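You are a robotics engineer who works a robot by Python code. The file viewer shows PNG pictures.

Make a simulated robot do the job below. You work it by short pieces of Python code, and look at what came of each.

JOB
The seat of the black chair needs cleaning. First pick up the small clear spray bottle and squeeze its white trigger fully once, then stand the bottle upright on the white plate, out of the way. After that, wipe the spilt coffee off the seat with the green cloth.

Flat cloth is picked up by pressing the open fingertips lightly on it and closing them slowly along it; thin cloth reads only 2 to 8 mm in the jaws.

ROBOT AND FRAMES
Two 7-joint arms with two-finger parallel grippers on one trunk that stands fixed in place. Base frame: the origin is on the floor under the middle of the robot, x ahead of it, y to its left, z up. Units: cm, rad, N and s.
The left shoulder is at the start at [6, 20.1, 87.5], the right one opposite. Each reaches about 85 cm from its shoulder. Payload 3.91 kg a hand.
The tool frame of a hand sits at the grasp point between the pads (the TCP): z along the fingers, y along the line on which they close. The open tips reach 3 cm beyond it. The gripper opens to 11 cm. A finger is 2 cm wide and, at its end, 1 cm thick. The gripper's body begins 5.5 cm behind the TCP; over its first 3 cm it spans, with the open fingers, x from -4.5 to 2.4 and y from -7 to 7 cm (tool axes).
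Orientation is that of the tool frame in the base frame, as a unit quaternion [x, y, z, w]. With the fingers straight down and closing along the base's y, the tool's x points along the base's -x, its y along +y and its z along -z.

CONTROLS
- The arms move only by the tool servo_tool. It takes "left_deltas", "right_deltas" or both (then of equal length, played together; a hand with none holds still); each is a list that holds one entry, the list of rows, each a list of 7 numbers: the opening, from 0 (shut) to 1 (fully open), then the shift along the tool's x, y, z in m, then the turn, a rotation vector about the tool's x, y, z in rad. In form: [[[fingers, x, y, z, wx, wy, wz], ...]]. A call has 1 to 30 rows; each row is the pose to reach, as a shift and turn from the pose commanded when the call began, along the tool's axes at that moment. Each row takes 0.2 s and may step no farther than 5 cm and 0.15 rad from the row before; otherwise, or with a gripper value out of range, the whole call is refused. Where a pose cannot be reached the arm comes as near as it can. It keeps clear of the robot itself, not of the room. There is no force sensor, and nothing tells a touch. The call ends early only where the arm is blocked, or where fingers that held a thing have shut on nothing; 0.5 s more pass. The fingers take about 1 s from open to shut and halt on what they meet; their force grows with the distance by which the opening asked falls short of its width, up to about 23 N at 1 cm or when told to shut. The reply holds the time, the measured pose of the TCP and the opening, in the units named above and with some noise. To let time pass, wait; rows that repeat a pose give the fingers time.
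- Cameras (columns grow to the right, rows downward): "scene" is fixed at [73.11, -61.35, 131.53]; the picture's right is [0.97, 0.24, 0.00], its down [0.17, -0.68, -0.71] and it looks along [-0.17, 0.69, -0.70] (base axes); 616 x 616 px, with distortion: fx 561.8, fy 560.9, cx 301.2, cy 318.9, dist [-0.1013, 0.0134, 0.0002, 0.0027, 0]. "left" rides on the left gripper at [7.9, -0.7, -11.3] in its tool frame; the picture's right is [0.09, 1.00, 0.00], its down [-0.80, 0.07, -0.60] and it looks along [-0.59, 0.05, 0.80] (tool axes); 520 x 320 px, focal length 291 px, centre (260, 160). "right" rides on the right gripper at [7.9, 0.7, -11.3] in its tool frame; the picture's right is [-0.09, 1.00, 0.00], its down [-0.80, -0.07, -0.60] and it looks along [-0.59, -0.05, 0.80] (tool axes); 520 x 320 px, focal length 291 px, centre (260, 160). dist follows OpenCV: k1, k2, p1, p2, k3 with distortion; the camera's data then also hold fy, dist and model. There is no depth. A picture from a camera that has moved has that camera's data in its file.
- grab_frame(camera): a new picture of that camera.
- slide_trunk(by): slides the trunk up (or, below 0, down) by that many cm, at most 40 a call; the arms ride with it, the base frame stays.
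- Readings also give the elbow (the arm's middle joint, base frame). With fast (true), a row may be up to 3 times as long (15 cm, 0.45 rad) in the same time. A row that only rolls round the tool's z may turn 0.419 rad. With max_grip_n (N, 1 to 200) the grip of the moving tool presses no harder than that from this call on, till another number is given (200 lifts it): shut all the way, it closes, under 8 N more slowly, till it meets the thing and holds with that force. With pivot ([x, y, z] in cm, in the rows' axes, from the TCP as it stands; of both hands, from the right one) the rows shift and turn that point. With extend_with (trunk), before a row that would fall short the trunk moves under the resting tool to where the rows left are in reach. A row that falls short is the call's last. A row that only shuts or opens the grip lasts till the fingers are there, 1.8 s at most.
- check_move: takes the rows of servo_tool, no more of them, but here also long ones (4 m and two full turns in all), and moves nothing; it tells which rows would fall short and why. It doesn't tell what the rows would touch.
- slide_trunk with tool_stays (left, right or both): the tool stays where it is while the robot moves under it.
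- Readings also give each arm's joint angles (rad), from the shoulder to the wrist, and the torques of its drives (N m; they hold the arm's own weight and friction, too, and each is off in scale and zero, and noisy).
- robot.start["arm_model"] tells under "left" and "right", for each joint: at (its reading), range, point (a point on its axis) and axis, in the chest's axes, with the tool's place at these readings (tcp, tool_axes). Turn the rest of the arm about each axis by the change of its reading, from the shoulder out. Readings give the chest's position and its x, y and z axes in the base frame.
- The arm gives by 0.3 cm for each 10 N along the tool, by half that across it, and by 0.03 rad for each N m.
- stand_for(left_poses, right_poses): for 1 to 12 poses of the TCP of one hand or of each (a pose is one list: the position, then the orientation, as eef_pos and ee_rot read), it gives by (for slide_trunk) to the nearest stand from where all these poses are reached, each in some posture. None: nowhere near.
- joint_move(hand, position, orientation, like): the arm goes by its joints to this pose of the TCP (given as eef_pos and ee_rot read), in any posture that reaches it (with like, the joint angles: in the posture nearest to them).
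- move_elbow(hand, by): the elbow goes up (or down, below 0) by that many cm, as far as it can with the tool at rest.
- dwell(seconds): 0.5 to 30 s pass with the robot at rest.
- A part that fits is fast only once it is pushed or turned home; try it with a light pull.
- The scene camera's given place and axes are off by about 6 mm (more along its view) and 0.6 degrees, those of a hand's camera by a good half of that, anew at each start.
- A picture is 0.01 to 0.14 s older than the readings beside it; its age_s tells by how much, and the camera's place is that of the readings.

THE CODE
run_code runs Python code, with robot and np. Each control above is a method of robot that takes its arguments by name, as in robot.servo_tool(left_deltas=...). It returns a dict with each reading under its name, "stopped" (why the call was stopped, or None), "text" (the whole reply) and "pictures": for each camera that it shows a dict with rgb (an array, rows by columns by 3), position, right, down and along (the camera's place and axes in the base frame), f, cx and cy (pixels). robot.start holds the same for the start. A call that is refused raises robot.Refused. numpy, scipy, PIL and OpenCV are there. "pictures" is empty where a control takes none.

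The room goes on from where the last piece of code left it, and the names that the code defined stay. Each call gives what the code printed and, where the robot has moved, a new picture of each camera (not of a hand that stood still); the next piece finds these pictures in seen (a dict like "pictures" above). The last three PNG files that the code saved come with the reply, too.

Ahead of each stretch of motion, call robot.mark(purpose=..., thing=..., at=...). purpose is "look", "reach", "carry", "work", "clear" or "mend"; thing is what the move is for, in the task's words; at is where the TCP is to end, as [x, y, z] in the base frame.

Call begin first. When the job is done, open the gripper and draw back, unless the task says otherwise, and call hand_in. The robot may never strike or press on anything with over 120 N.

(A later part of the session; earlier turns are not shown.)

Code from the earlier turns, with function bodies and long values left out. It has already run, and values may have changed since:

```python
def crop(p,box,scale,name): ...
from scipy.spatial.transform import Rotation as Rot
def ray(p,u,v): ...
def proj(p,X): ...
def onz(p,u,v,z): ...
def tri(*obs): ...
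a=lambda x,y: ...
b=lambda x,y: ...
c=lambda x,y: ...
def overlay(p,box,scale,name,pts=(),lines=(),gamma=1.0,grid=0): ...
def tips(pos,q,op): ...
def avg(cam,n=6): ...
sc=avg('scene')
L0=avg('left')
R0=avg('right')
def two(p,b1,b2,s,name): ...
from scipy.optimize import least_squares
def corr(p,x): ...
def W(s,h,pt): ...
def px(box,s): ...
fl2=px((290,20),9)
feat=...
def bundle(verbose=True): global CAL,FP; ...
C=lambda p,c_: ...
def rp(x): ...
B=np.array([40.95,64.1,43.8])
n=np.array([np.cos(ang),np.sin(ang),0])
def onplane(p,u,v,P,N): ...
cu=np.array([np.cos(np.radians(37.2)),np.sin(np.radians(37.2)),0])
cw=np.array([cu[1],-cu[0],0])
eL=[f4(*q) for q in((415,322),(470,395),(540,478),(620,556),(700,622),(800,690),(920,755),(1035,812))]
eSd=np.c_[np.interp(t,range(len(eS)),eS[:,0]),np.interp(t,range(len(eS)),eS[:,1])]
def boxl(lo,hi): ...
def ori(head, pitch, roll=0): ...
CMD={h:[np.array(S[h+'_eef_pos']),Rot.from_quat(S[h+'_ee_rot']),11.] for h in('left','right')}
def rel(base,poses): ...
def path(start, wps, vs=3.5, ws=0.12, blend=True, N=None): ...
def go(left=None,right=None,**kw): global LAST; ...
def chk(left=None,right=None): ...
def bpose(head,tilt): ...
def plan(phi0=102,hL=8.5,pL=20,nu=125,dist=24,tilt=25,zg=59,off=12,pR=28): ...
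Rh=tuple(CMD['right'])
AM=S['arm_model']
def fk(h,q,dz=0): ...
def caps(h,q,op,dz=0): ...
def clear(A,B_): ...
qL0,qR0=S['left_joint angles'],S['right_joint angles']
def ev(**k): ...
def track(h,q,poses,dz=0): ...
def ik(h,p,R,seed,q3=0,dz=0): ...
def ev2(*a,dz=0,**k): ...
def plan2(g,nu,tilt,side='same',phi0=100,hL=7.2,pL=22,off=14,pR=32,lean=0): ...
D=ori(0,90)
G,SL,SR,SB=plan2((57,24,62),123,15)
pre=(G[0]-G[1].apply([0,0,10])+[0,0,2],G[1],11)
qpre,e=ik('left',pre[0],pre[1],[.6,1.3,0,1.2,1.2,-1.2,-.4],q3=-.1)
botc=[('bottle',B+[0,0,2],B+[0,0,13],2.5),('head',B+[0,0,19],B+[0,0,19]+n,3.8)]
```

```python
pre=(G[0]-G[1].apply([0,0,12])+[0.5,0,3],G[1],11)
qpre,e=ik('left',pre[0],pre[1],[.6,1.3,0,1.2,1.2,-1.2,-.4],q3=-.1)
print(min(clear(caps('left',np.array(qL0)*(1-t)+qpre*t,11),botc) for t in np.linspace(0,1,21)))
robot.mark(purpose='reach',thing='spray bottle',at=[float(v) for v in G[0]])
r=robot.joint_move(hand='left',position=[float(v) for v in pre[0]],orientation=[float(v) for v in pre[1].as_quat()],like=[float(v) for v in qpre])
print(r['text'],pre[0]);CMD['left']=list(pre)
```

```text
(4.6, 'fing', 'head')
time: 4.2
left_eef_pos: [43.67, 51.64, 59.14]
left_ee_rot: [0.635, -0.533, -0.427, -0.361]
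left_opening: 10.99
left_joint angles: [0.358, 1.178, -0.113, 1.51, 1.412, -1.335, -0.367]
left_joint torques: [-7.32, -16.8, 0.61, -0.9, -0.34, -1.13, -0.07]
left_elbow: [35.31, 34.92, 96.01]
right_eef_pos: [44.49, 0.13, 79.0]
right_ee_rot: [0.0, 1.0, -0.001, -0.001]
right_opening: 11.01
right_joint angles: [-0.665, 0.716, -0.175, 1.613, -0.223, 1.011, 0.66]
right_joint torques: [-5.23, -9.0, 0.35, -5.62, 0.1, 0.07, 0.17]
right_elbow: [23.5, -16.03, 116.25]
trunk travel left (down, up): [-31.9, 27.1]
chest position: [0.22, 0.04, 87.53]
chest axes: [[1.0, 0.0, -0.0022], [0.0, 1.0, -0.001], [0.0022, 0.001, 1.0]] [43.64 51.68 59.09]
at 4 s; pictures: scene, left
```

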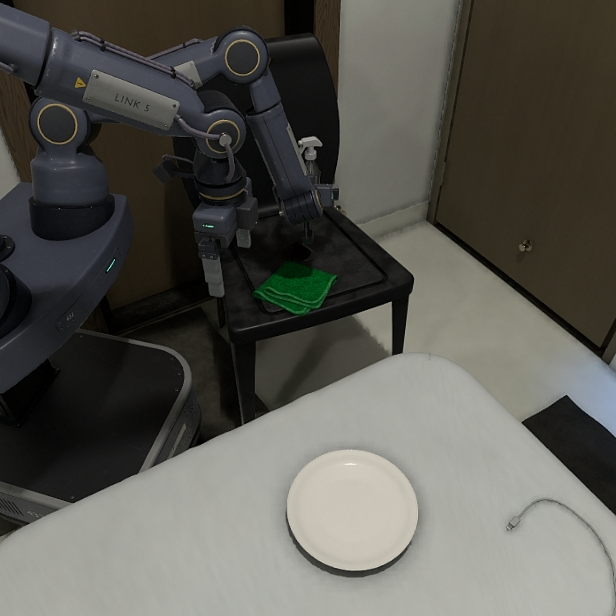

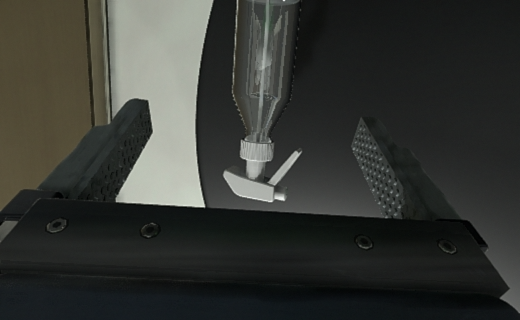

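```python
L1=avg('left',4);L1c=C(L1,'left');S1=r
def bmodel(Bp,Rb):
    th=np.linspace(0,2*np.pi,25);ls=[]
    for rad,z in((2.5,0),(2.5,7),(2.5,12.5),(1.6,16.8),(1.6,18.4)): ls.append(np.c_[rad*np.cos(th),rad*np.sin(th),th*0+z])
    ls.append([[2.25,.75,20.5],[4.06,.75,17.15],[4.06,-.75,17.15],[2.25,-.75,20.5]])
    ls.append([[0,0,0],[0,0,21.3],[3.2,0,21.3]])
    return [Bp+Rb.apply(np.array(l,float)) for l in ls]
overlay(L1c,(200,0,330,215),5,'a.png',lines=bmodel(B,bpose(-147,0)),gamma=.7)
overlay(L1c,(210,120,320,215),10,'b.png',gamma=.8)
```

```text
at 4 s; pictures: a.png, b.png
```

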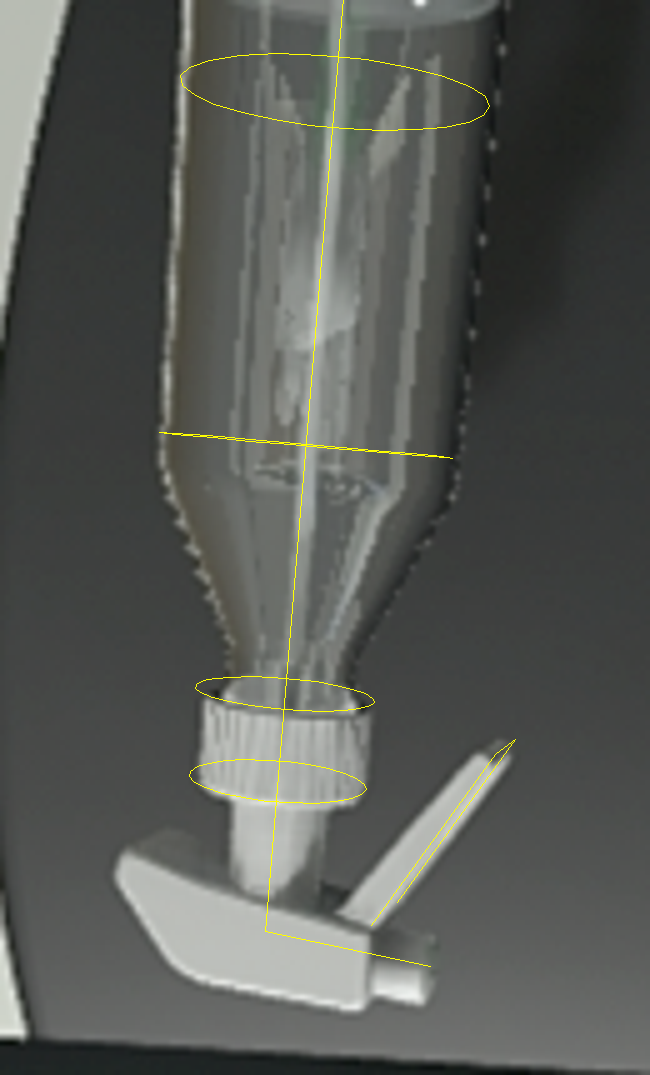

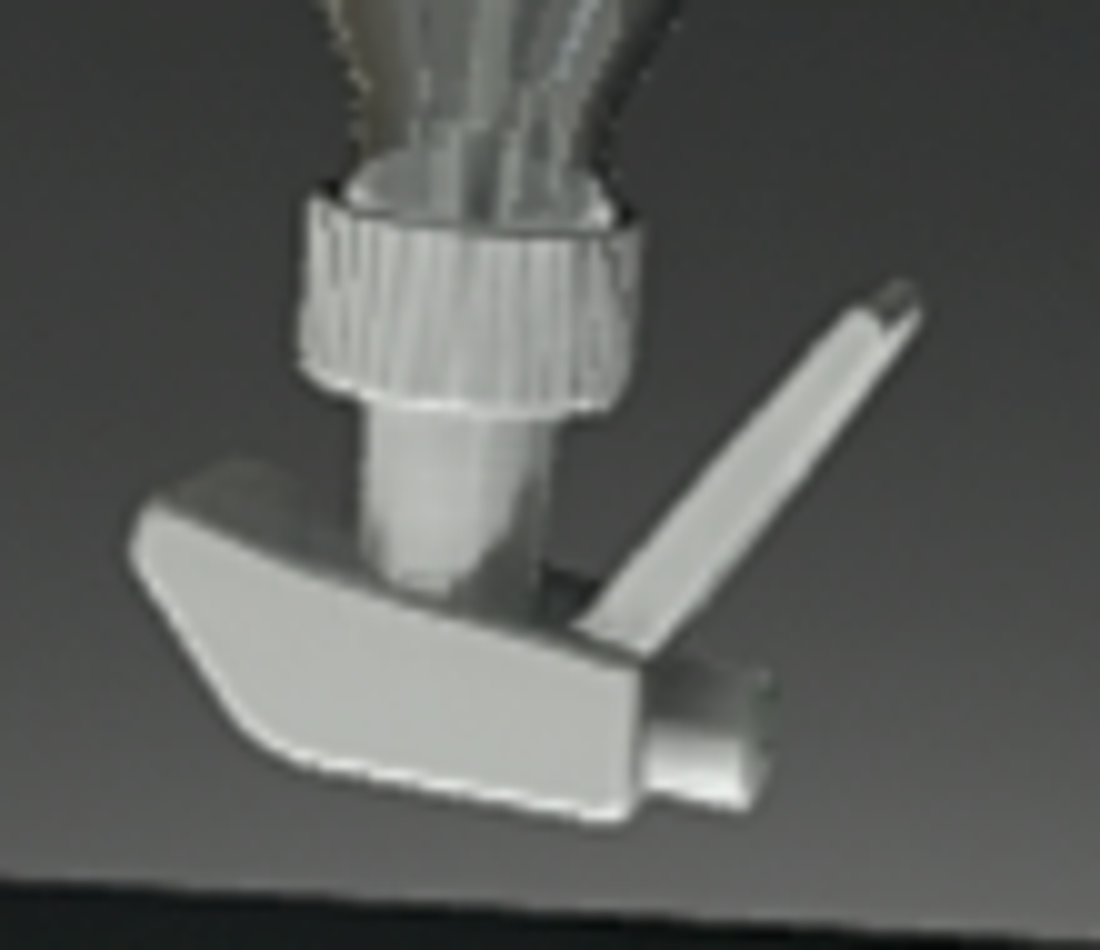

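```python
g1=px((210,120),10);g0=px((200,0),5)
feat['nozzle'].append(('left',L1,g1(762,738),1));feat['trig'].append(('left',L1,g1(905,310),1.5))
bundle();scc,Lc,Rc,L1c=C(sc,'scene'),C(L0,'left'),C(R0,'right'),C(L1,'left')
sil=[(L1c,g0(177,50),0),(L1c,g0(162,420),0),(L1c,g0(502,50),0),(L1c,g0(465,420),0),(L1c,g1(303,280),1),(L1c,g1(638,300),1),(Lc,fl2(195,320),0),(Lc,fl2(290,570),0),(Lc,fl2(450,180),0),(Lc,fl2(570,310),0),(Lc,fl2(447,690),1)]
def rs(x):
    out=[]
    for p,uv,k in sil:
        o,d=ray(p,*uv);d=d[:2]/np.linalg.norm(d[:2]);v_=x[:2]-o[:2];out.append(abs(d[0]*v_[1]-d[1]*v_[0])-x[2+k])
    return out
o=least_squares(rs,[41,64,2.5,1.55]);print(o.x,o.fun)
B=np.array([o.x[0],o.x[1],43.8])
for k in('nozzle','trig'):
    v_=FP[k]-B;print(k,np.degrees(np.arctan2(v_[1],v_[0])),np.hypot(*v_[:2]),v_[2])
for q in((213,0),(204,45),(198,100),(196,150),(203,200)):
    rr=[tri((L1c,*q),(scc,*s_)) for s_ in eSd];ds=np.array([r_[1][0] for r_ in rr]);X=rr[ds.argmin()][0]
    eLd=np.c_[np.interp(np.linspace(0,7,300),range(8),np.array(eL)[:,0]),np.interp(np.linspace(0,7,300),range(8),np.array(eL)[:,1])]
    rr=[tri((L1c,*q),(Lc,*s_)) for s_ in eLd];ds=np.array([r_[1][0] for r_ in rr]);X=rr[ds.argmin()][0]
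    print(X,(X-B)@cu,(X-B)@cw,ds.min())
overlay(Lc,(290,0,400,140),8,'a.png',lines=bmodel(B,bpose(-147,0))+[[B+cu*u_+cw*w_+[0,0,z_] for u_ in(-10,7)] for w_,z_ in((-2.5,0),(-3.5,2),(-3.5,7))],gamma=.45)
overlay(scc,(250,130,350,230),10,'b.png',lines=[[B+cu*u_+cw*w_+[0,0,z_] for u_ in(-15,7)] for w_,z_ in((-2.5,0),(-3.5,2),(-3.5,7))],gamma=.45)
```

```text
cost 15.029894043048344 97 max 1.7697423965849084 4
scene [-0.39  0.01  0.18] [-0.14 -1.06 -0.09]
left [ 0.11 -0.11  0.41] [-0.06  0.33  0.01]
right [-0.31  0.09  0.11] [-0.08  0.23  0.29]
[-0.07  0.06 -0.02]
groove_r [65.27 41.85 43.24] [0.2  0.22 0.3 ]
groove_l [41.1  23.51 43.75] [0.2  0.24 0.33]
cloth_r [54.1  38.09 45.3 ] [0.16 0.19 0.25]
cloth_b [40.58 40.66 44.95] [0.18 0.19 0.33]
cloth_f [48.84 23.88 44.87] [0.16 0.19 0.27]
cloth_f2 [51.51 27.8  45.51] [0.17 0.21 0.3 ]
cloth_in [38.91 28.62 46.05] [0.17 0.2  0.29]
spill [41.61 46.02 43.92] [0.15 0.17 0.28]
nozzle [38.22 62.3  65.14] [0.08 0.09 0.11]
trig [37.59 61.86 61.07] [0.09 0.11 0.13]
[40.88 64.1   2.53  1.51] [ 0.1  -0.01  0.01  0.06 -0.02  0.02 -0.2   0.12 -0.08  0.    0.  ]
nozzle -146.0236684913284 3.20741472156059 21.33669703634756
trig -145.79118798805828 3.9810606736070806 17.26817172206335
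[44.91 71.18 48.31] 7.49656417777456 -3.20879717424376 0.0
[45.61 71.98 52.48] 8.532225873187492 -3.427094913323935 0.0
[46.03 72.83 58.19] 9.377310675918277 -3.846373150702382 0.0
[46.06 73.95 64.16] 10.07868914317618 -4.72103381482852 0.0
[44.95 75.06 71.06] 9.871983835989807 -6.277197605611437 0.0
at 4 s; pictures: a.png, b.png
```

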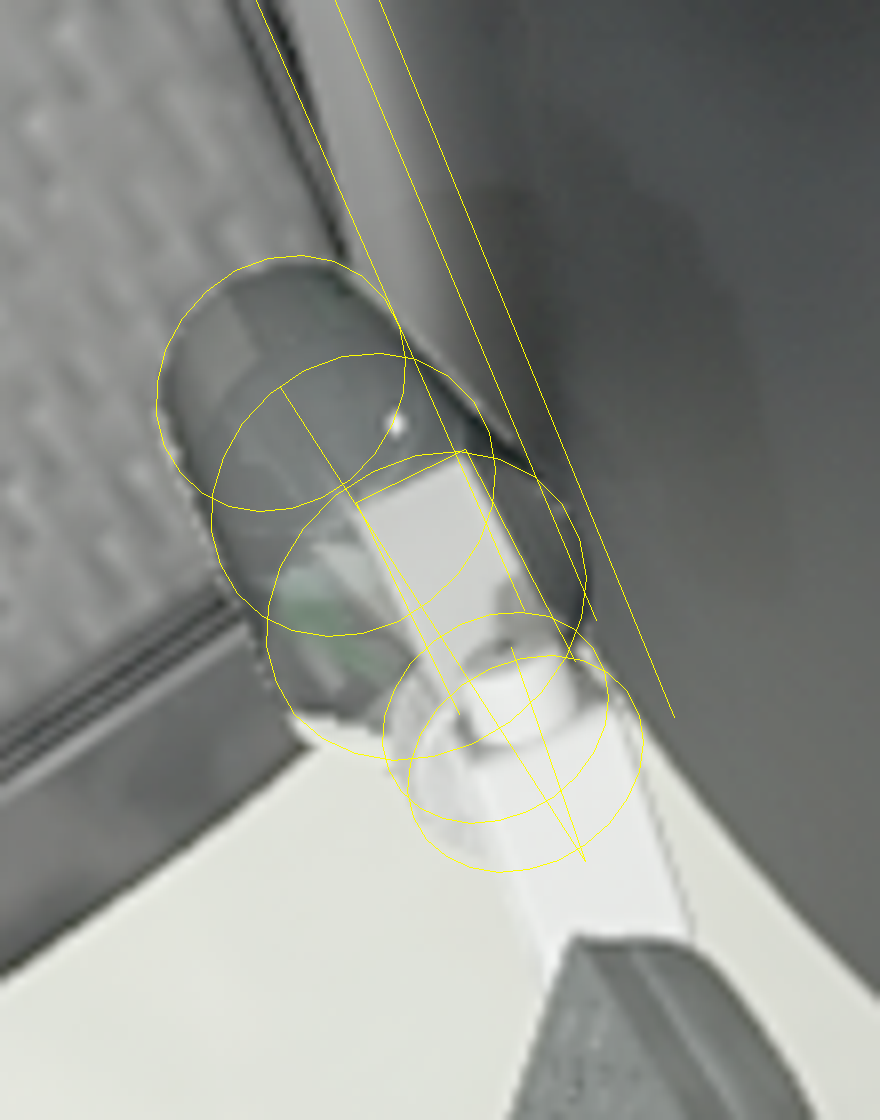

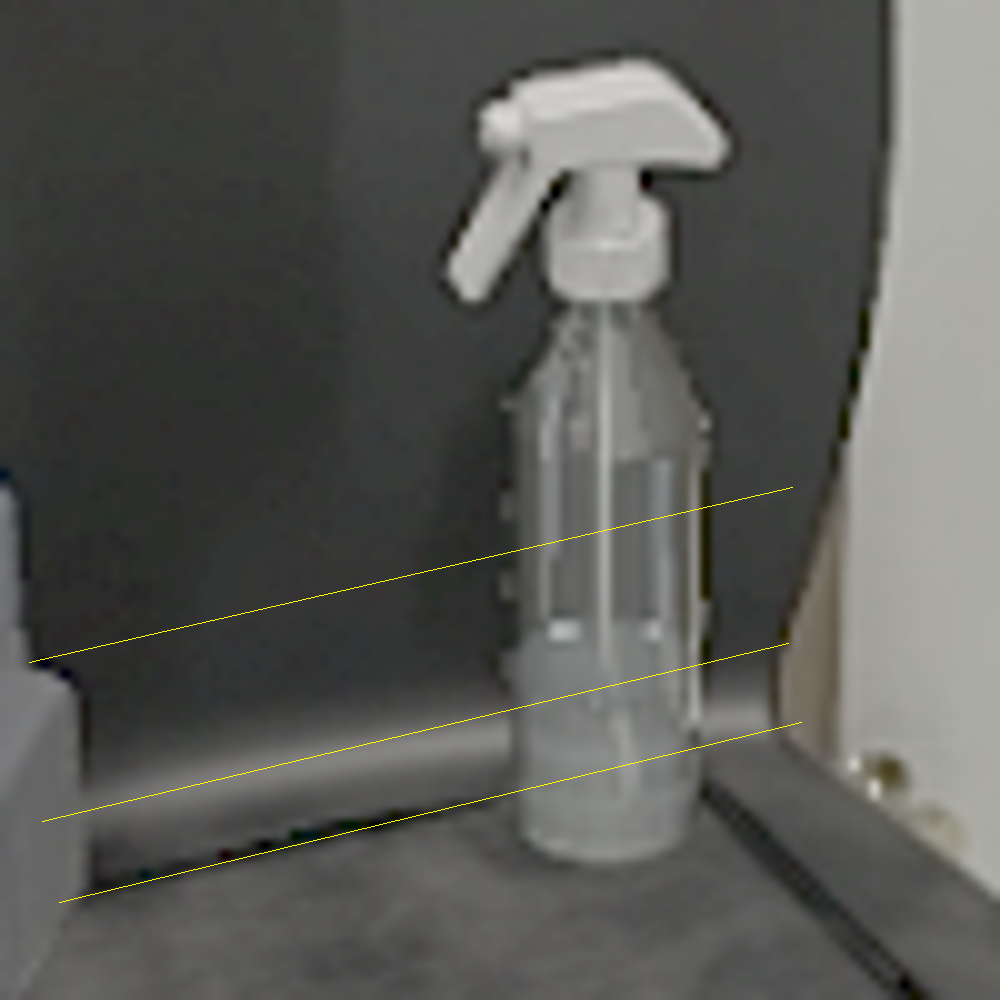

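```python
RL=ori(100,22);gL=B+[0,0,7.2]-RL.apply([0,0,1.6])
p_=path(tuple(CMD['left']),[(gL-RL.apply([0,0,5]),RL,6.6),(gL,RL,6.6)],vs=1.5)
chk(p_)
r=go(p_)
```

```text
every row is in reach
left [41.27, 62.6, 51.45] err [ 0.13 -0.03 -0.15] [-0.2   0.38  0.15] open 6.69 
  q [0.572, 1.349, -0.208, 1.223, 1.295, -1.134, -0.419] tq [-6.89, -17.64, -0.07, -1.35, -0.45, -0.98, -0.09] elbow [33.57, 39.39, 88.87]
t 6.9 chest [0.21, 0.07, 87.52]
at 7 s; pictures: scene, left
```

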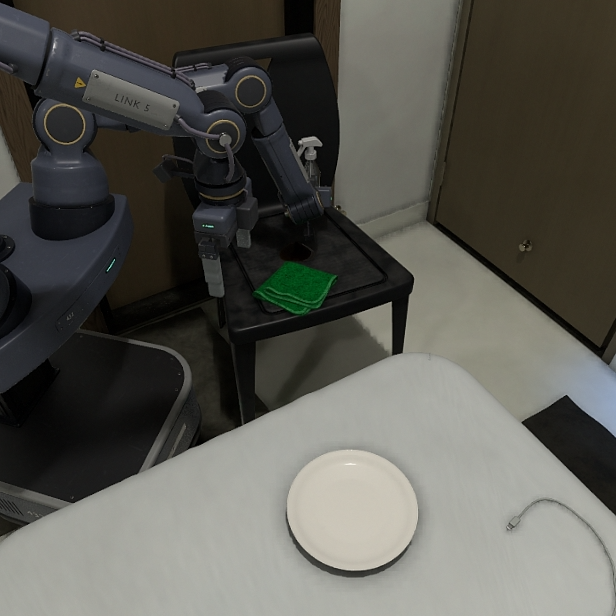

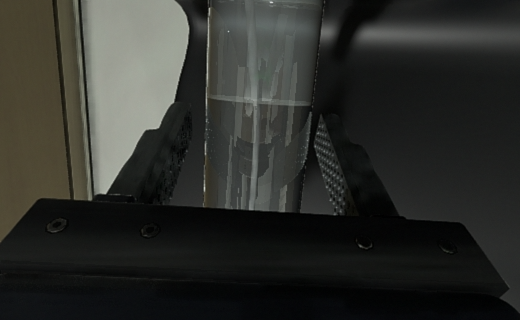

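```python
L2=seen['left'];L2c=C(L2,'left');S2=r
overlay(L2c,(160,0,370,220),4,'a.png',lines=bmodel(B,bpose(-146,0)),gamma=.6)
g2=gL+RL.apply([0,.17,0])
r=go([(g2,RL,6.0),(g2,RL,5.4),(g2,RL,4.8),(g2,RL,4.2),(g2,RL,3.0),(g2,RL,3.0)])
S3=r
```

```text
left [41.0, 62.71, 51.5] err [ 0.03  0.11 -0.1 ] [ 0.01 -0.01  0.17] open 4.94 
  q [0.572, 1.346, -0.209, 1.234, 1.288, -1.133, -0.403] tq [-5.93, -17.09, -0.04, -0.75, -0.24, -0.9, -0.15] elbow [33.87, 39.51, 88.4]
t 8.4 chest [0.21, 0.06, 87.53]
at 8 s; pictures: scene, left, a.png
```

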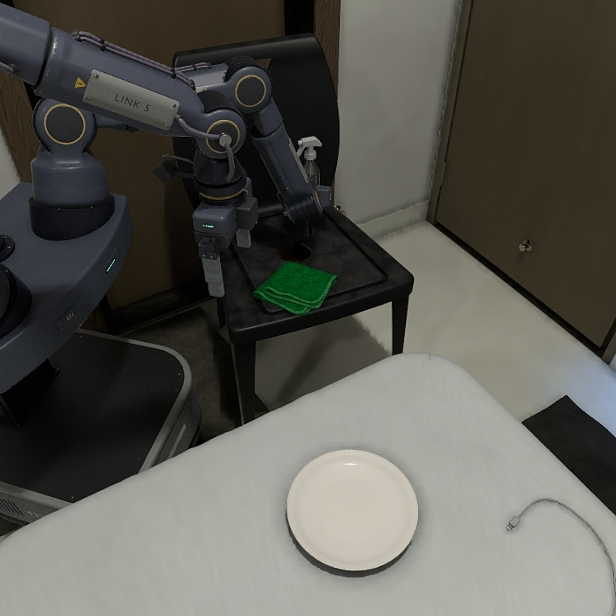

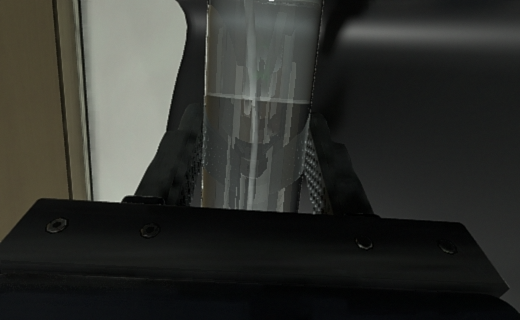

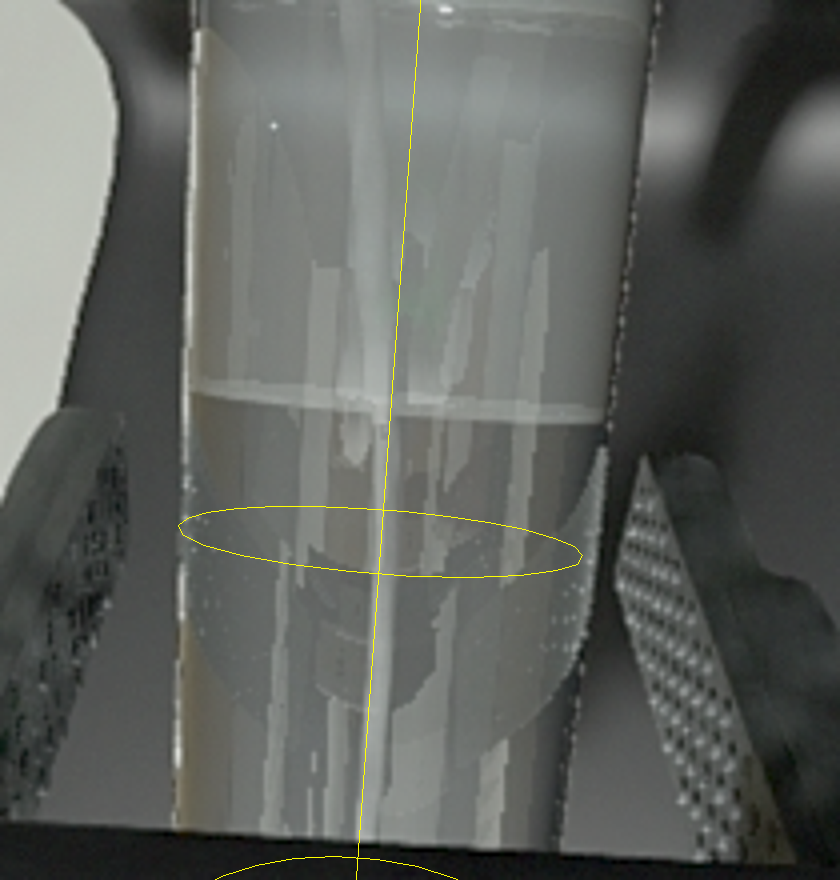

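```python
L3=seen['left']
Rm=Rot.from_quat(S3['left_ee_rot']);pm=np.array(S3['left_eef_pos'])
B=B+RL.apply([0,.13,0])
BinL=(Rm.inv().apply(B-pm),Rm.inv()*bpose(-146,0));print(BinL[0])
def left_for(Bp,Rb):
    R=Rb*BinL[1].inv();return Bp-R.apply(BinL[0]),R
def right_for(Bp,Rb,cn=1.25,back=0,off=14,pR=32,z=17.5):
    R=ori(-90+off,pR);return Bp+Rb.apply(np.array([0,0,z])+R.apply([0,cn,-1.3-back])),Rb*R
def seq(g,nu,tilt):
    Rb=bpose(nu,tilt);Bp=np.array(g)-Rb.apply([0,0,7.2])
    Lw=[(g2+cw*2.5+[0,0,4],RL,3),(g2+[7,-14,9],ori(75,22),3),(*left_for(Bp,Rb),3)]
    Rw=[(*right_for(Bp,Rb,back=6),8)]
    return Bp,Rb,Lw,Rw
for a_ in(((57,24,62),125,15),((57,24,62),125,22),((55,22,62),119,20),((55,26,61),124,20)):
    Bp,Rb,Lw,Rw=seq(*a_)
    chk(Lw+[Lw[-1]]*3,[Rh,Rh]+Rw+[(*right_for(Bp,Rb),8),(*right_for(Bp,Rb,cn=.3),3.5)])
```

```text
[6.62 0.   4.17]
every row is in reach
every row is in reach
every row is in reach
every row is in reach
at 8 s; pictures: scene
```

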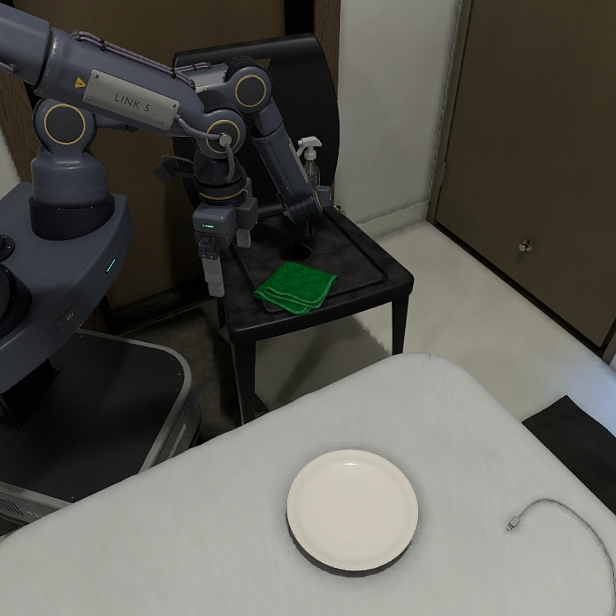

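```python
Bp,Rb,Lw,Rw=seq((56,25,61),124,18)
p_=path(tuple(CMD['left']),Lw,vs=3,ws=.11);print(len(p_))
rr=chk(p_)
if 'every row' in rr['text']:
    robot.mark(purpose='carry',thing='spray bottle',at=[float(v) for v in Lw[-1][0]])
    r=go(p_);S4=r
```

```text
19
every row is in reach
left [54.6, 24.7, 61.29] err [ 0.03 -0.16 -0.01] [ 0.03  0.28 -0.18] open 4.94 
  q [0.108, 1.227, -0.243, 1.979, -0.072, -1.438, 0.166] tq [-7.28, -15.02, 1.2, 0.29, -0.08, -1.49, -0.14] elbow [37.57, 27.41, 97.29]
t 12.7 chest [0.31, 0.02, 87.54]
at 13 s; pictures: scene, left
```

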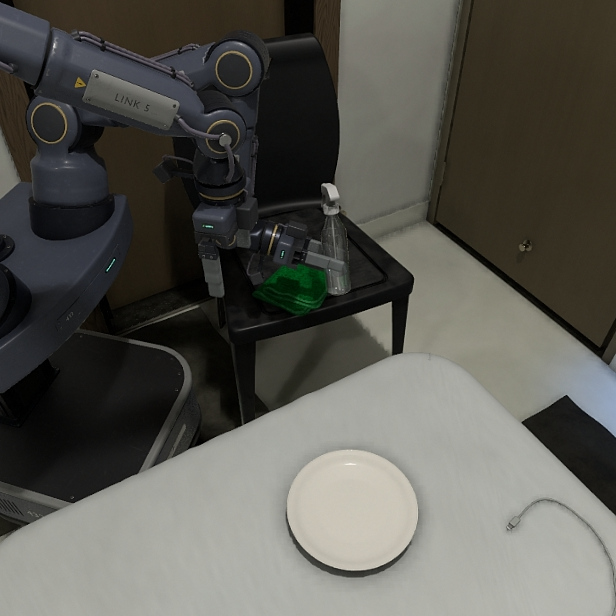

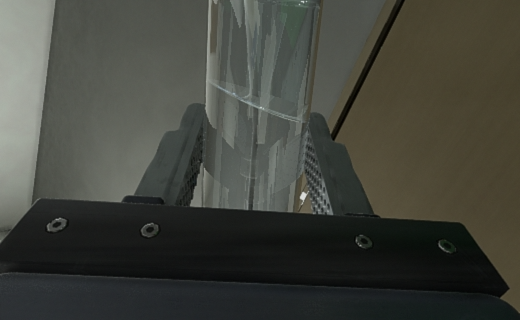

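```python
def bottle_now(s):
    Rm=Rot.from_quat(s['left_ee_rot']);return np.array(s['left_eef_pos'])+Rm.apply(BinL[0]),Rm*BinL[1]
Bp,Rb=bottle_now(S4)
sc4=avg('scene',4)
overlay(C(sc4,'scene'),(270,170,390,310),8,'a.png',lines=bmodel(Bp,Rb)+tips(S4['left_eef_pos'],S4['left_ee_rot'],5),gamma=.7)
pR=path(tuple(CMD['right']),[(*right_for(Bp,Rb,back=6),8.2)],vs=3,ws=.11);print(len(pR),pR[-1][0])
chk(right=pR+[(*right_for(Bp,Rb),8),(*right_for(Bp,Rb,cn=.3),3.5)])
botc=[('bottle',Bp+Rb.apply([0,0,2]),Bp+Rb.apply([0,0,13]),2.5),('head',Bp+Rb.apply([0,0,19]),Bp+Rb.apply([1,0,19]),3.3)]
cl=caps('left',S4['left_joint angles'],5)
for q,e in track('right',qR0,pR+[(*right_for(Bp,Rb),8)]): print(q,clear(caps('right',q,8),cl),clear(caps('right',q,8),botc))
```

```text
15 [48.57 24.73 74.58]
right hand would fall short: row 12, 13, 14, 15, 16 (row 12: the arm would meet the other arm; short by 1.5 cm and 0.07 rad; another posture of the arm reaches the last pose; with extend_with the robot looks for a place from which the rows are in reach)
[-0.66  0.72 -0.15  1.61 -0.25  0.99  0.67] (14.3, 'body', 'fore') (20.5, 'fing', 'head')
[-0.68  0.73 -0.13  1.62 -0.3   0.94  0.68] (13.0, 'body', 'fore') (19.3, 'fing', 'head')
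[-0.71  0.75 -0.12  1.64 -0.36  0.86  0.7 ] (11.2, 'body', 'fore') (17.5, 'fing', 'head')
[-0.74  0.76 -0.11  1.65 -0.42  0.77  0.71] (9.4, 'body', 'fore') (15.7, 'fing', 'head')
[-0.77  0.78 -0.12  1.66 -0.49  0.69  0.74] (7.7, 'body', 'fore') (13.9, 'fing', 'head')
[-0.81  0.81 -0.13  1.67 -0.57  0.61  0.77] (6.0, 'body', 'fore') (12.2, 'fing', 'head')
[-0.86  0.84 -0.16  1.68 -0.65  0.52  0.81] (4.5, 'body', 'fore') (10.5, 'fing', 'head')
[-0.91  0.87 -0.19  1.68 -0.73  0.44  0.86] (2.9, 'body', 'fore') (8.9, 'fing', 'head')
[-0.97  0.92 -0.25  1.68 -0.83  0.34  0.92] (1.5, 'body', 'fore') (7.4, 'fing', 'head')
[-1.05  0.97 -0.34  1.67 -0.92  0.23  1.01] (0.1, 'body', 'fore') (6.0, 'fing', 'head')
[-1.16  1.04 -0.47  1.66 -1.    0.1   1.11] (-1.0, 'body', 'fore') (4.7, 'fing', 'head')
[-1.29  1.16 -0.67  1.65 -1.   -0.07  1.2 ] (-2.2, 'body', 'fore') (3.6, 'fing', 'head')
[-1.4   1.29 -0.83  1.62 -0.88 -0.22  1.17] (-2.9, 'body', 'fore') (2.7, 'fing', 'head')
[-1.43  1.36 -0.88  1.61 -0.76 -0.29  1.08] (-3.1, 'body', 'fore') (1.8, 'fing', 'head')
[-1.43  1.38 -0.88  1.6  -0.68 -0.31  0.99] (-3.2, 'body', 'fore') (1.1, 'fing', 'head')
[-1.28  1.48 -0.8   1.37 -0.67 -0.23  0.96] (-1.6, 'fore', 'fore') (-0.9, 'fing', 'head')
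at 13 s; pictures: scene, a.png
```

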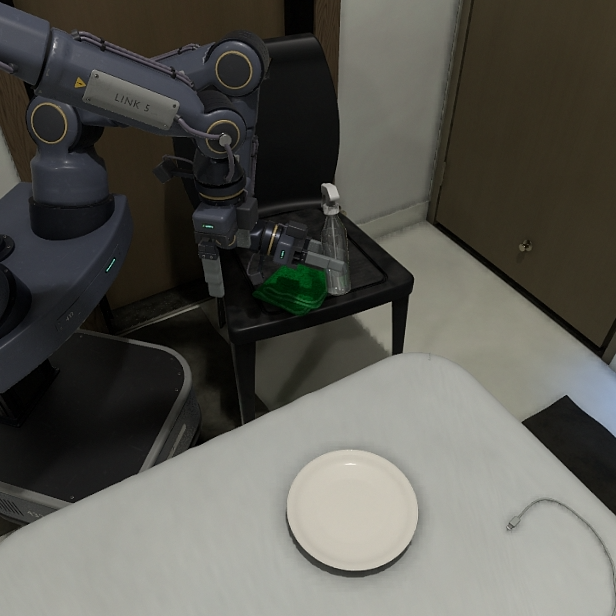

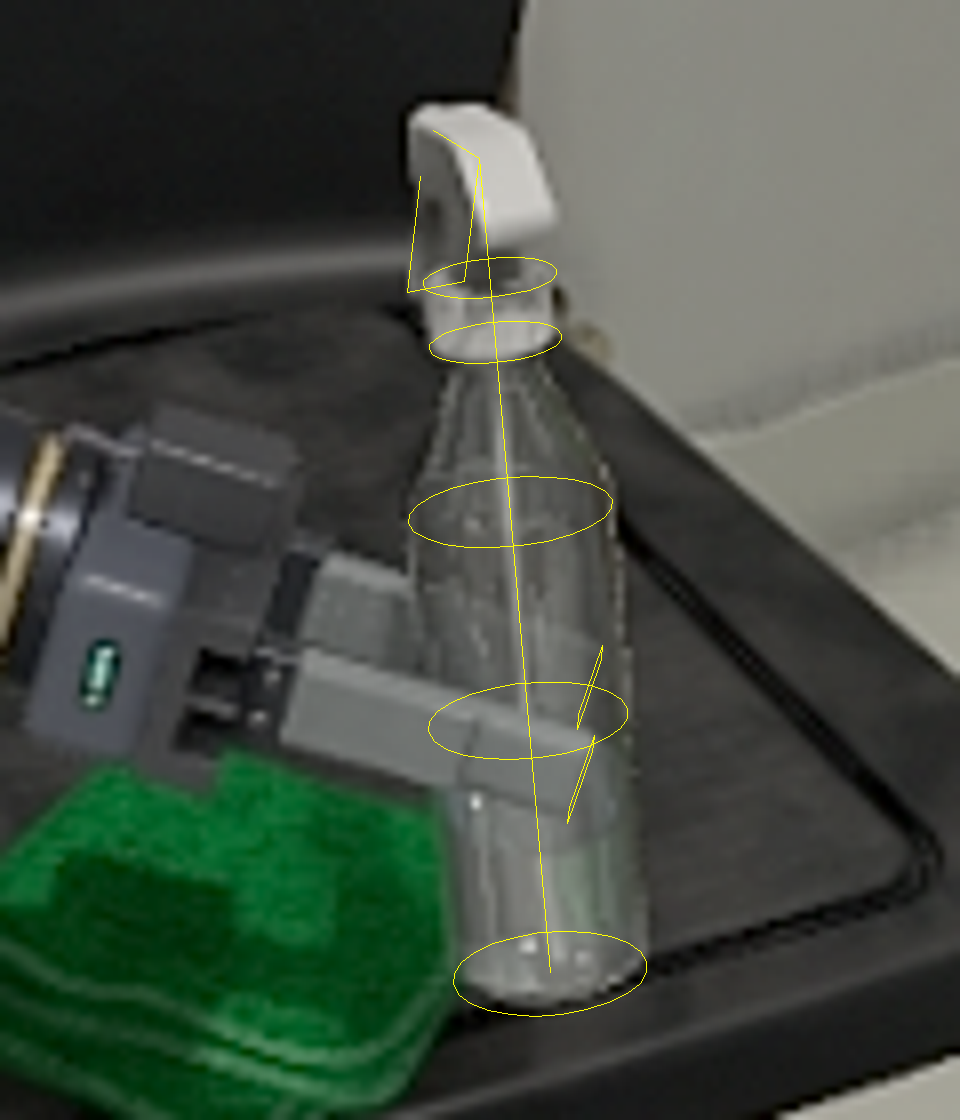

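```python
qL4=S4['left_joint angles']
def trial(g,nu,tilt,lean=0,off=16,pR_=30,back=4.5,do=True):
    Rb=Rot.from_euler('ZYX',[nu,tilt,lean],degrees=True);Bp=np.array(g)-Rb.apply([0,0,7.2])
    pR=path(tuple(CMD['right']),[(*right_for(Bp,Rb,back=back,off=off+4,pR=pR_),8.2)],vs=3,ws=.11)
    pL=path(tuple(CMD['left']),[(*left_for(Bp,Rb),3)],N=8);pL+=[pL[-1]]*(len(pR)-len(pL))
    ex=[(*right_for(Bp,Rb,off=off,pR=pR_),8),(*right_for(Bp,Rb,cn=.3,off=off,pR=pR_),3.5)]
    ql=track('left',qL4,pL[:8])[-1][0];ql,_=ik('left',*pL[-1][:2],ql,q3=-.24);cl=caps('left',ql,5)
    tr_=track('right',qR0,pR+ex)
    print(g,nu,tilt,lean,min(clear(caps('right',q,8),cl) for q,e in tr_),clear(caps('right',tr_[-2][0],8),cl),tr_[-2][0])
    if do: chk(pL,pR+ex)
    return pL,pR,Bp,Rb
for a_ in(((58,26,61),128,8),((60,28,61),133,10),((60,27,61),130,10),((60,27,61),130,12,-8),((61,28,61),133,14,-8),((58,26,61),128,4)): trial(*a_)
```

```text
(58, 26, 61) 128 8 0 (0.5, 'body', 'fore') (1.4, 'wr', 'fore') [-0.88  1.3  -0.34  1.33 -0.55 -0.28  0.37]
every row is in reach
(60, 28, 61) 133 10 0 (0.4, 'body', 'fore') (1.2, 'wr', 'fore') [-0.73  1.33 -0.12  1.18 -0.74 -0.15  0.29]
every row is in reach
(60, 27, 61) 130 10 0 (0.5, 'body', 'fore') (1.3, 'wr', 'fore') [-0.81  1.33 -0.25  1.21 -0.66 -0.2   0.36]
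every row is in reach
(60, 27, 61) 130 12 -8 (-0.9, 'body', 'fore') (0.7, 'wr', 'fore') [-0.92  1.36 -0.42  1.34 -0.4  -0.47  0.19]
every row is in reach
(61, 28, 61) 133 14 -8 (-1.1, 'body', 'fore') (0.4, 'wr', 'fore') [-0.86  1.38 -0.36  1.27 -0.5  -0.43  0.17]
every row is in reach
(58, 26, 61) 128 4 0 (1.1, 'body', 'fore') (2.3, 'wr', 'fore') [-0.78  1.27 -0.23  1.33 -0.58 -0.28  0.33]
every row is in reach
at 13 s; pictures: scene
```

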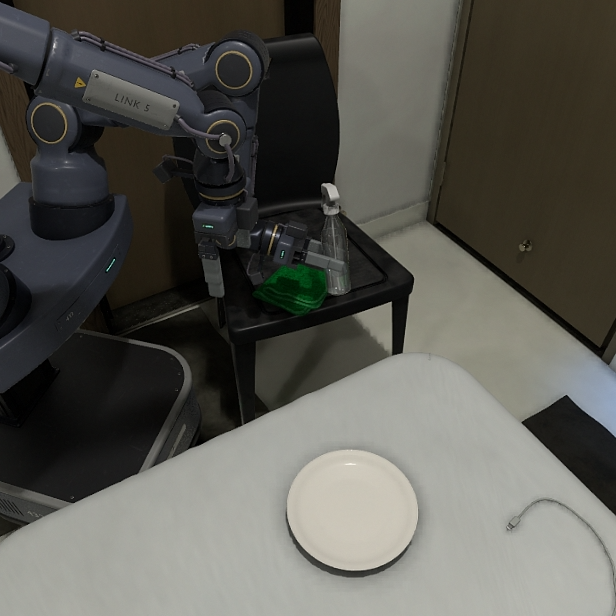

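```python
for a_ in(((56,25,61),124,10,10),((56,25,61),126,10,15),((56,25,61),126,8,20),((55,25,60),124,12,20),((57,25,61),127,6,6)): trial(*a_)
```

```text
(56, 25, 61) 124 10 10 (1.3, 'wr', 'fore') (1.3, 'wr', 'fore') [-0.86  1.28 -0.21  1.23 -0.74  0.07  0.55]
every row is in reach
(56, 25, 61) 126 10 15 (1.6, 'wr', 'fore') (1.6, 'wr', 'fore') [-0.74  1.3  -0.02  1.12 -0.65  0.26  0.3 ]
every row is in reach
(56, 25, 61) 126 8 20 (1.5, 'fing', 'blk') (2.6, 'body', 'blk') [-0.69  1.34  0.06  0.99 -0.5   0.42  0.13]
every row is in reach
(55, 25, 60) 124 12 20 (1.5, 'wr', 'fore') (1.5, 'wr', 'fore') [-0.77  1.36 -0.01  1.01 -0.62  0.41  0.31]
every row is in reach
(57, 25, 61) 127 6 6 (1.4, 'body', 'fore') (2.0, 'wr', 'fore') [-0.77  1.25 -0.16  1.29 -0.67 -0.09  0.39]
every row is in reach
at 13 s; pictures: scene
```

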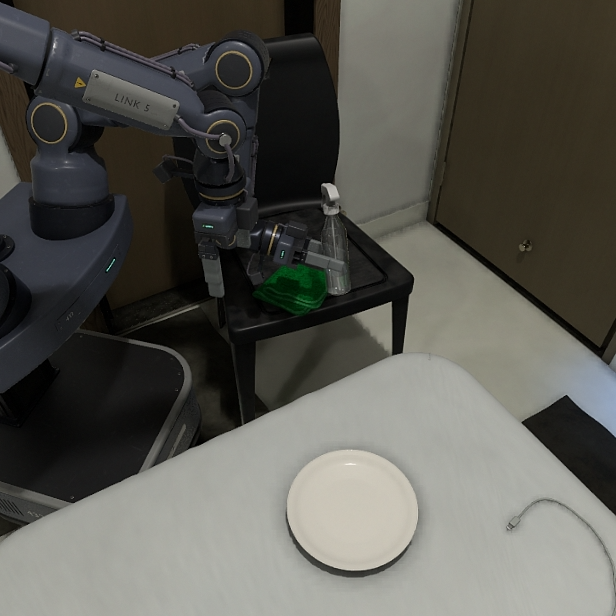

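```python
B0=np.array([40.88,64.1,43.8]);R00=bpose(-146,0);m0=R00.apply([0,1,0])
for nm,q,off in(('tail low near',(150,503),.9),('tail',(130,545),.9),('head front low',(640,665),.9),('head top',(290,765),.9),('trig top front',(648,652),.75),('trig top back',(580,625),.75),('trig tip front',(885,335),.75),('trig tip back',(858,305),.75)):
    print(nm,R00.inv().apply(onplane(L1c,*g1(*q),B0+m0*off,m0)-B0))
th=np.linspace(0,2*np.pi,16)
cloud=np.vstack([np.c_[r_*np.cos(th),r_*np.sin(th),th*0+z_] for r_,z_ in((2.5,13),(1.9,14.7),(1.3,16.2),(1.52,16.9),(1.52,18.4))]+[[[x_,y_,z_] for y_ in(-.9,.9) for x_,z_ in((-2.7,20),(-1.5,20.3),(0,20.4),(2.2,20.4),(3.2,21),(-1,22),(2.2,22),(4.06,17.2),(3.2,18.7))]])
def fingclear(pose,Bp,Rb):
    p,R,o=pose;X=R.inv().apply(Bp+Rb.apply(cloud)-p);X[:,1]=abs(X[:,1])
    d=np.maximum(np.maximum(np.array([-1,o/2,-5.5])-X,X-np.array([1,o/2+1.4,3])),0);return np.linalg.norm(d,axis=1).min().round(2)
Rb=Rot.from_euler('ZYX',[126,8,17],degrees=True);Bp=np.array([56,25,61])-Rb.apply([0,0,7.2])
kw=dict(off=16,pR=29,z=17.35)
pR=path(tuple(CMD['right']),[(*right_for(Bp,Rb,back=5,**{**kw,'off':19}),8.2)],vs=3,ws=.11)
pL=path(tuple(CMD['left']),[(*left_for(Bp,Rb),3)],N=8);pL+=[pL[-1]]*(len(pR)-len(pL))
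ex=[(*right_for(Bp,Rb,**kw),8),(*right_for(Bp,Rb,cn=.3,**kw),3.5)]
fc=[fingclear(p,Bp,Rb) for p in pR+ex[:1]];print(fc)
rr=chk(pL,pR+ex)
if 'every row' in rr['text'] and min(fc)>.9:
    robot.mark(purpose='reach',thing='white trigger of the spray bottle',at=[float(v) for v in ex[0][0]])
    r=go(pL,pR);S5=r
```

```text
tail low near [-2.61  0.9  20.03]
tail [-2.79  0.9  20.47]
head front low [ 2.24  0.9  20.6 ]
head top [-1.01  0.9  22.25]
trig top front [ 2.25  0.75 20.52]
trig top back [ 1.61  0.75 20.4 ]
trig tip front [ 4.01  0.75 17.39]
trig tip back [ 3.75  0.75 17.17]
[np.float64(21.43), np.float64(20.07), np.float64(18.11), np.float64(16.26), np.float64(14.46), np.float64(12.8), np.float64(11.17), np.float64(9.49), np.float64(7.74), np.float64(6.19), np.float64(3.82), np.float64(1.86), np.float64(0.91), np.float64(0.67)]
every row is in reach
at 13 s; pictures: scene
```

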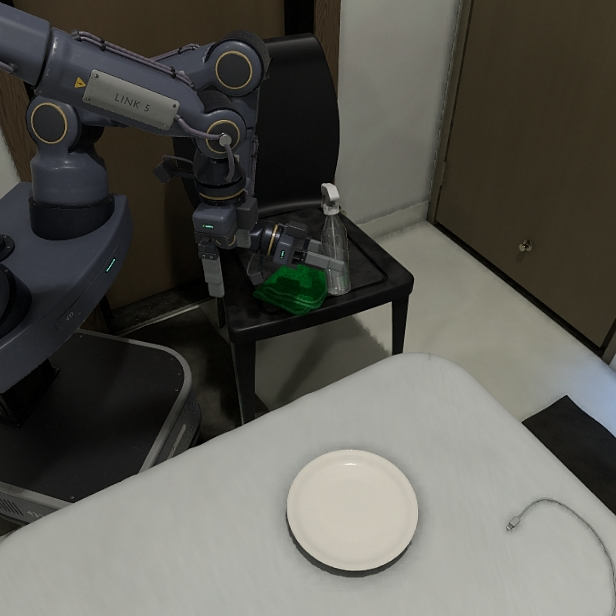

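```python
pR=path(tuple(CMD['right']),[(*right_for(Bp,Rb,cn=.9,back=5.2,**{**kw,'off':19}),8.8)],vs=3,ws=.11)
pL=path(tuple(CMD['left']),[(*left_for(Bp,Rb),3)],N=8);pL+=[pL[-1]]*(len(pR)-len(pL))
fc=[float(fingclear(p,Bp,Rb)) for p in pR];print(fc)
rr=chk(pL,pR+ex)
if 'every row' in rr['text'] and min(fc)>.9:
    robot.mark(purpose='reach',thing='white trigger of the spray bottle',at=[float(v) for v in ex[0][0]])
    r=go(pL,pR);S5=r
```

```text
[21.43, 20.07, 18.12, 16.27, 14.49, 12.85, 11.2, 9.53, 7.8, 6.28, 4.21, 2.34, 1.5]
every row is in reach
left [54.75, 25.09, 61.7] err [ 0.01  0.17 -0.06] [-0.12 -0.05 -0.04] open 4.94 
  q [0.044, 1.012, -0.258, 2.011, -0.051, -0.909, 0.154] tq [-7.03, -14.68, 1.15, -0.35, -0.14, -1.22, -0.1] elbow [34.74, 27.22, 103.7]
right [54.23, 25.0, 75.52] err [0.06 0.08 0.14] [ 0.3  -0.13 -0.22] open 8.9 
  q [-0.66, 1.127, 0.068, 1.285, -0.545, 0.257, 0.131] tq [-7.07, -12.64, 0.81, -5.7, 0.04, -0.53, 0.16] elbow [30.45, -7.4, 107.63]
t 16.2 chest [0.32, 0.05, 87.54]
at 16 s; pictures: scene, right, left
```

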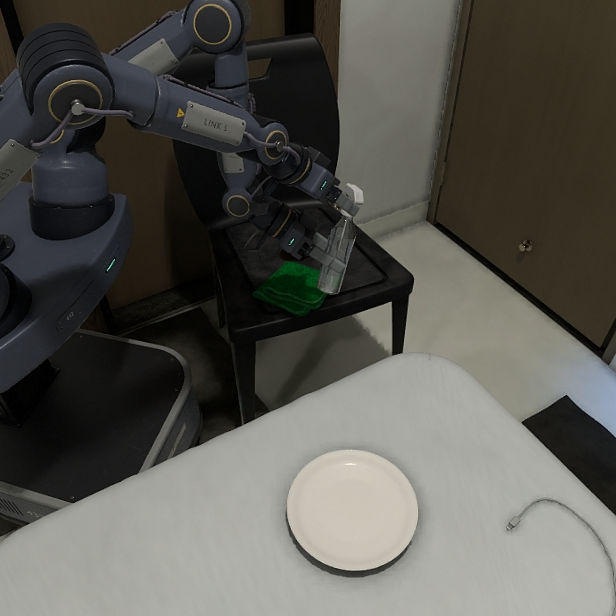

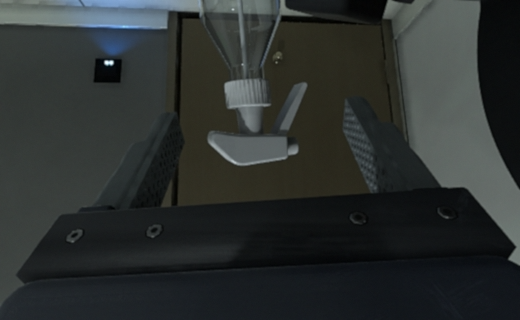

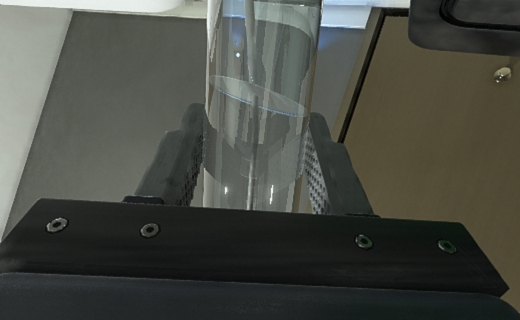

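```python
def bmodel(Bp,Rb,ta=0):
    th=np.linspace(0,2*np.pi,25);ls=[]
    for rad,z in((2.5,0),(2.53,13.1),(1.52,16.9),(1.52,18.45)): ls.append(np.c_[rad*np.cos(th),rad*np.sin(th),th*0+z])
    T=np.array([[2.25,.75,20.52],[4.01,.75,17.39],[4.01,-.75,17.39],[3.75,-.75,17.17],[3.75,.75,17.17],[1.61,.75,20.4]]);pv=np.array([1.75,0,20.8])
    ls.append(pv+Rot.from_euler('y',ta,degrees=True).apply(T-pv))
    ls.append([[2.24,.9,22.1],[2.24,.9,20.6],[-2.61,.9,20.03],[-2.79,.9,20.47],[-1.01,.9,22.25],[2.24,.9,22.1]])
    return [Bp+Rb.apply(np.array(l,float)) for l in ls]
R5=avg('right',4);sc5=avg('scene',4);Bn,Rn=bottle_now(S5)
overlay(C(R5,'right'),(150,0,380,190),5,'a.png',lines=bmodel(Bn,Rn)+tips(S5['right_eef_pos'],S5['right_ee_rot'],8.9),gamma=.7)
overlay(C(sc5,'scene'),(270,150,390,310),7,'b.png',lines=bmodel(Bn,Rn)+tips(S5['right_eef_pos'],S5['right_ee_rot'],8.9),gamma=.7)
```

```text
at 16 s; pictures: a.png, b.png
```

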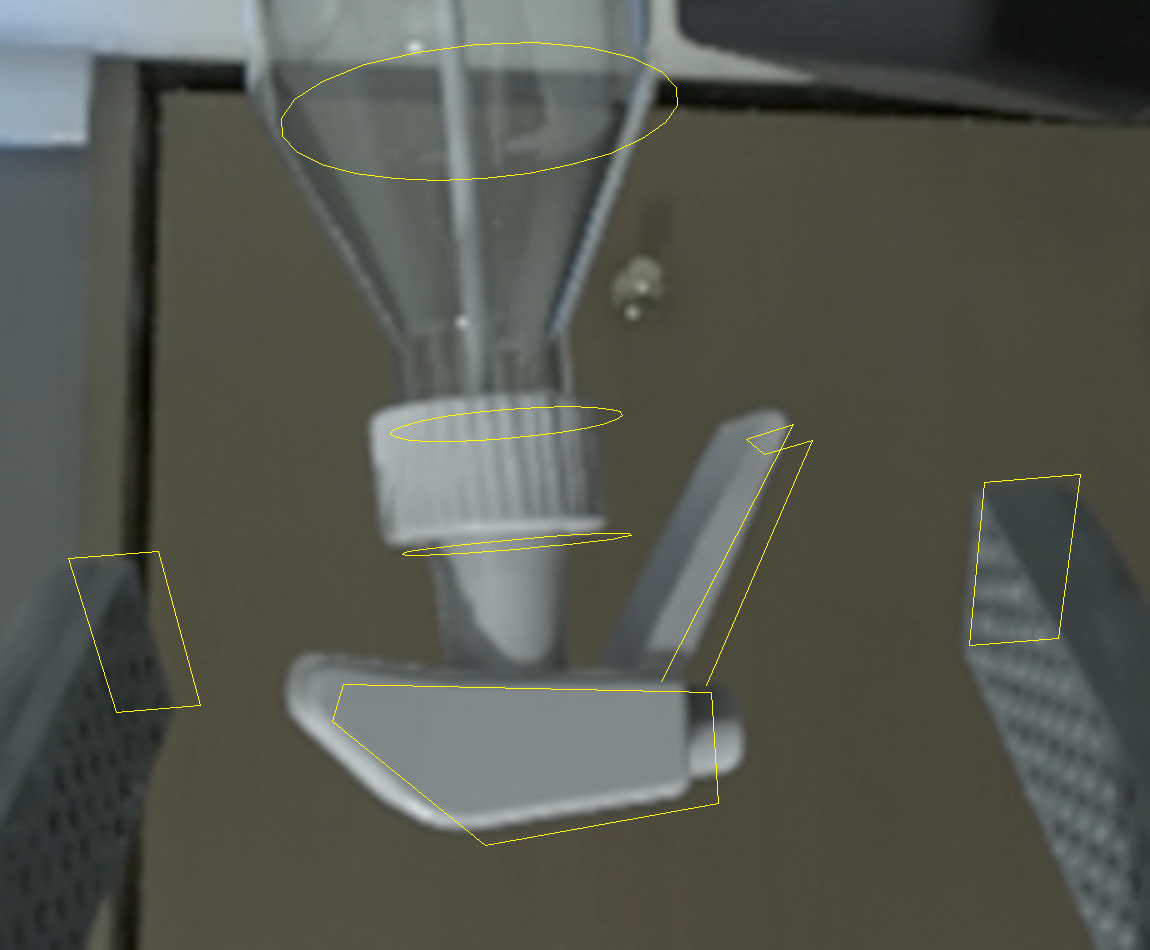

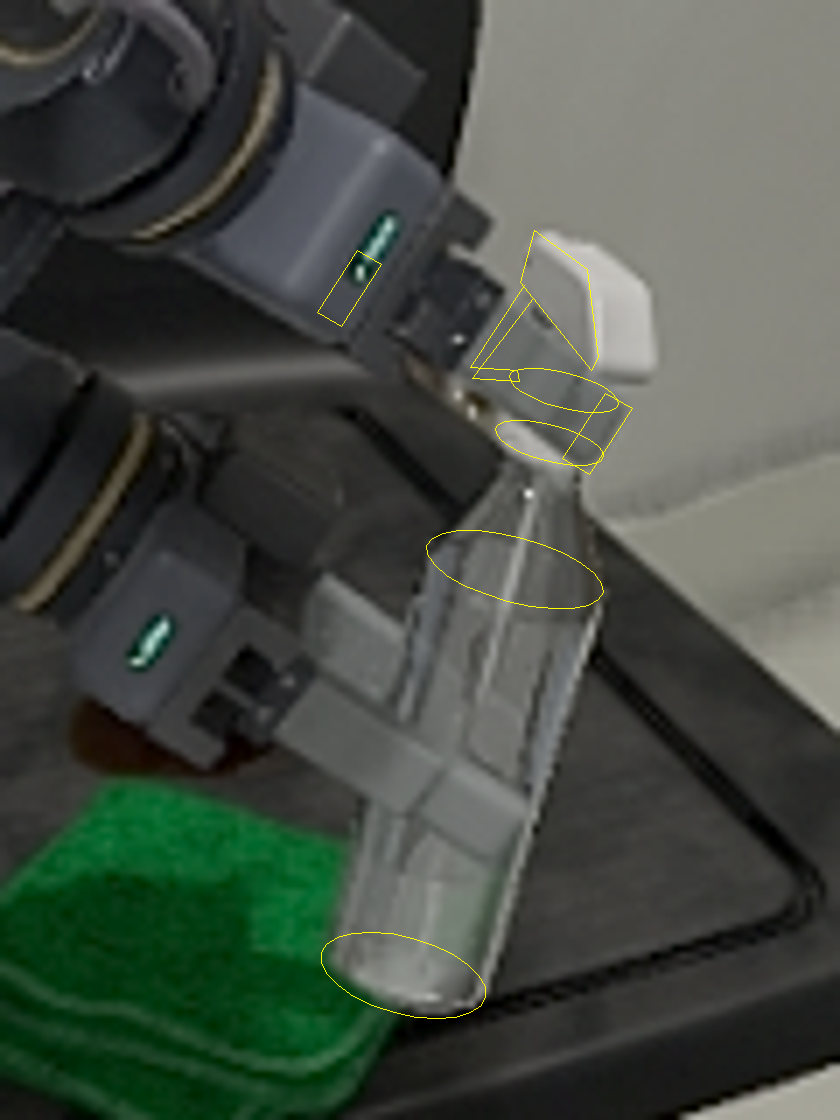

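```python
Bq=Bn+Rn.apply([-.1,0,-.3]);Rq=Rn
kw=dict(off=15,pR=29,z=17.45)
tg=(*right_for(Bq,Rq,cn=1.2,**kw),7.6)
pR=path(tuple(CMD['right']),[tg],vs=1.2);print([float(fingclear(p,Bq,Rq)) for p in pR])
rr=chk(right=pR+[(*right_for(Bq,Rq,cn=.35,**kw),3.5)])
if 'every row' in rr['text']:
    r=go(right=pR);S6=r
    R6=avg('right',3)
    overlay(C(R6,'right'),(140,20,390,220),5,'a.png',lines=bmodel(Bq,Rq),gamma=.7)
```

```text
[1.39, 1.15, 0.99, 0.82, 0.65, 0.55, 0.52]
every row is in reach
right [56.09, 27.99, 71.24] err [-0.02 -0.03 -0.01] [ 0.08 -0.12  0.26] open 7.67 
  q [-0.735, 1.299, -0.03, 1.103, -0.529, 0.255, 0.216] tq [-6.01, -13.79, 0.51, -6.08, -0.03, -0.54, 0.13] elbow [30.14, -3.13, 103.86]
t 17.9 chest [0.25, 0.1, 87.55]
at 18 s; pictures: scene, right, a.png
```

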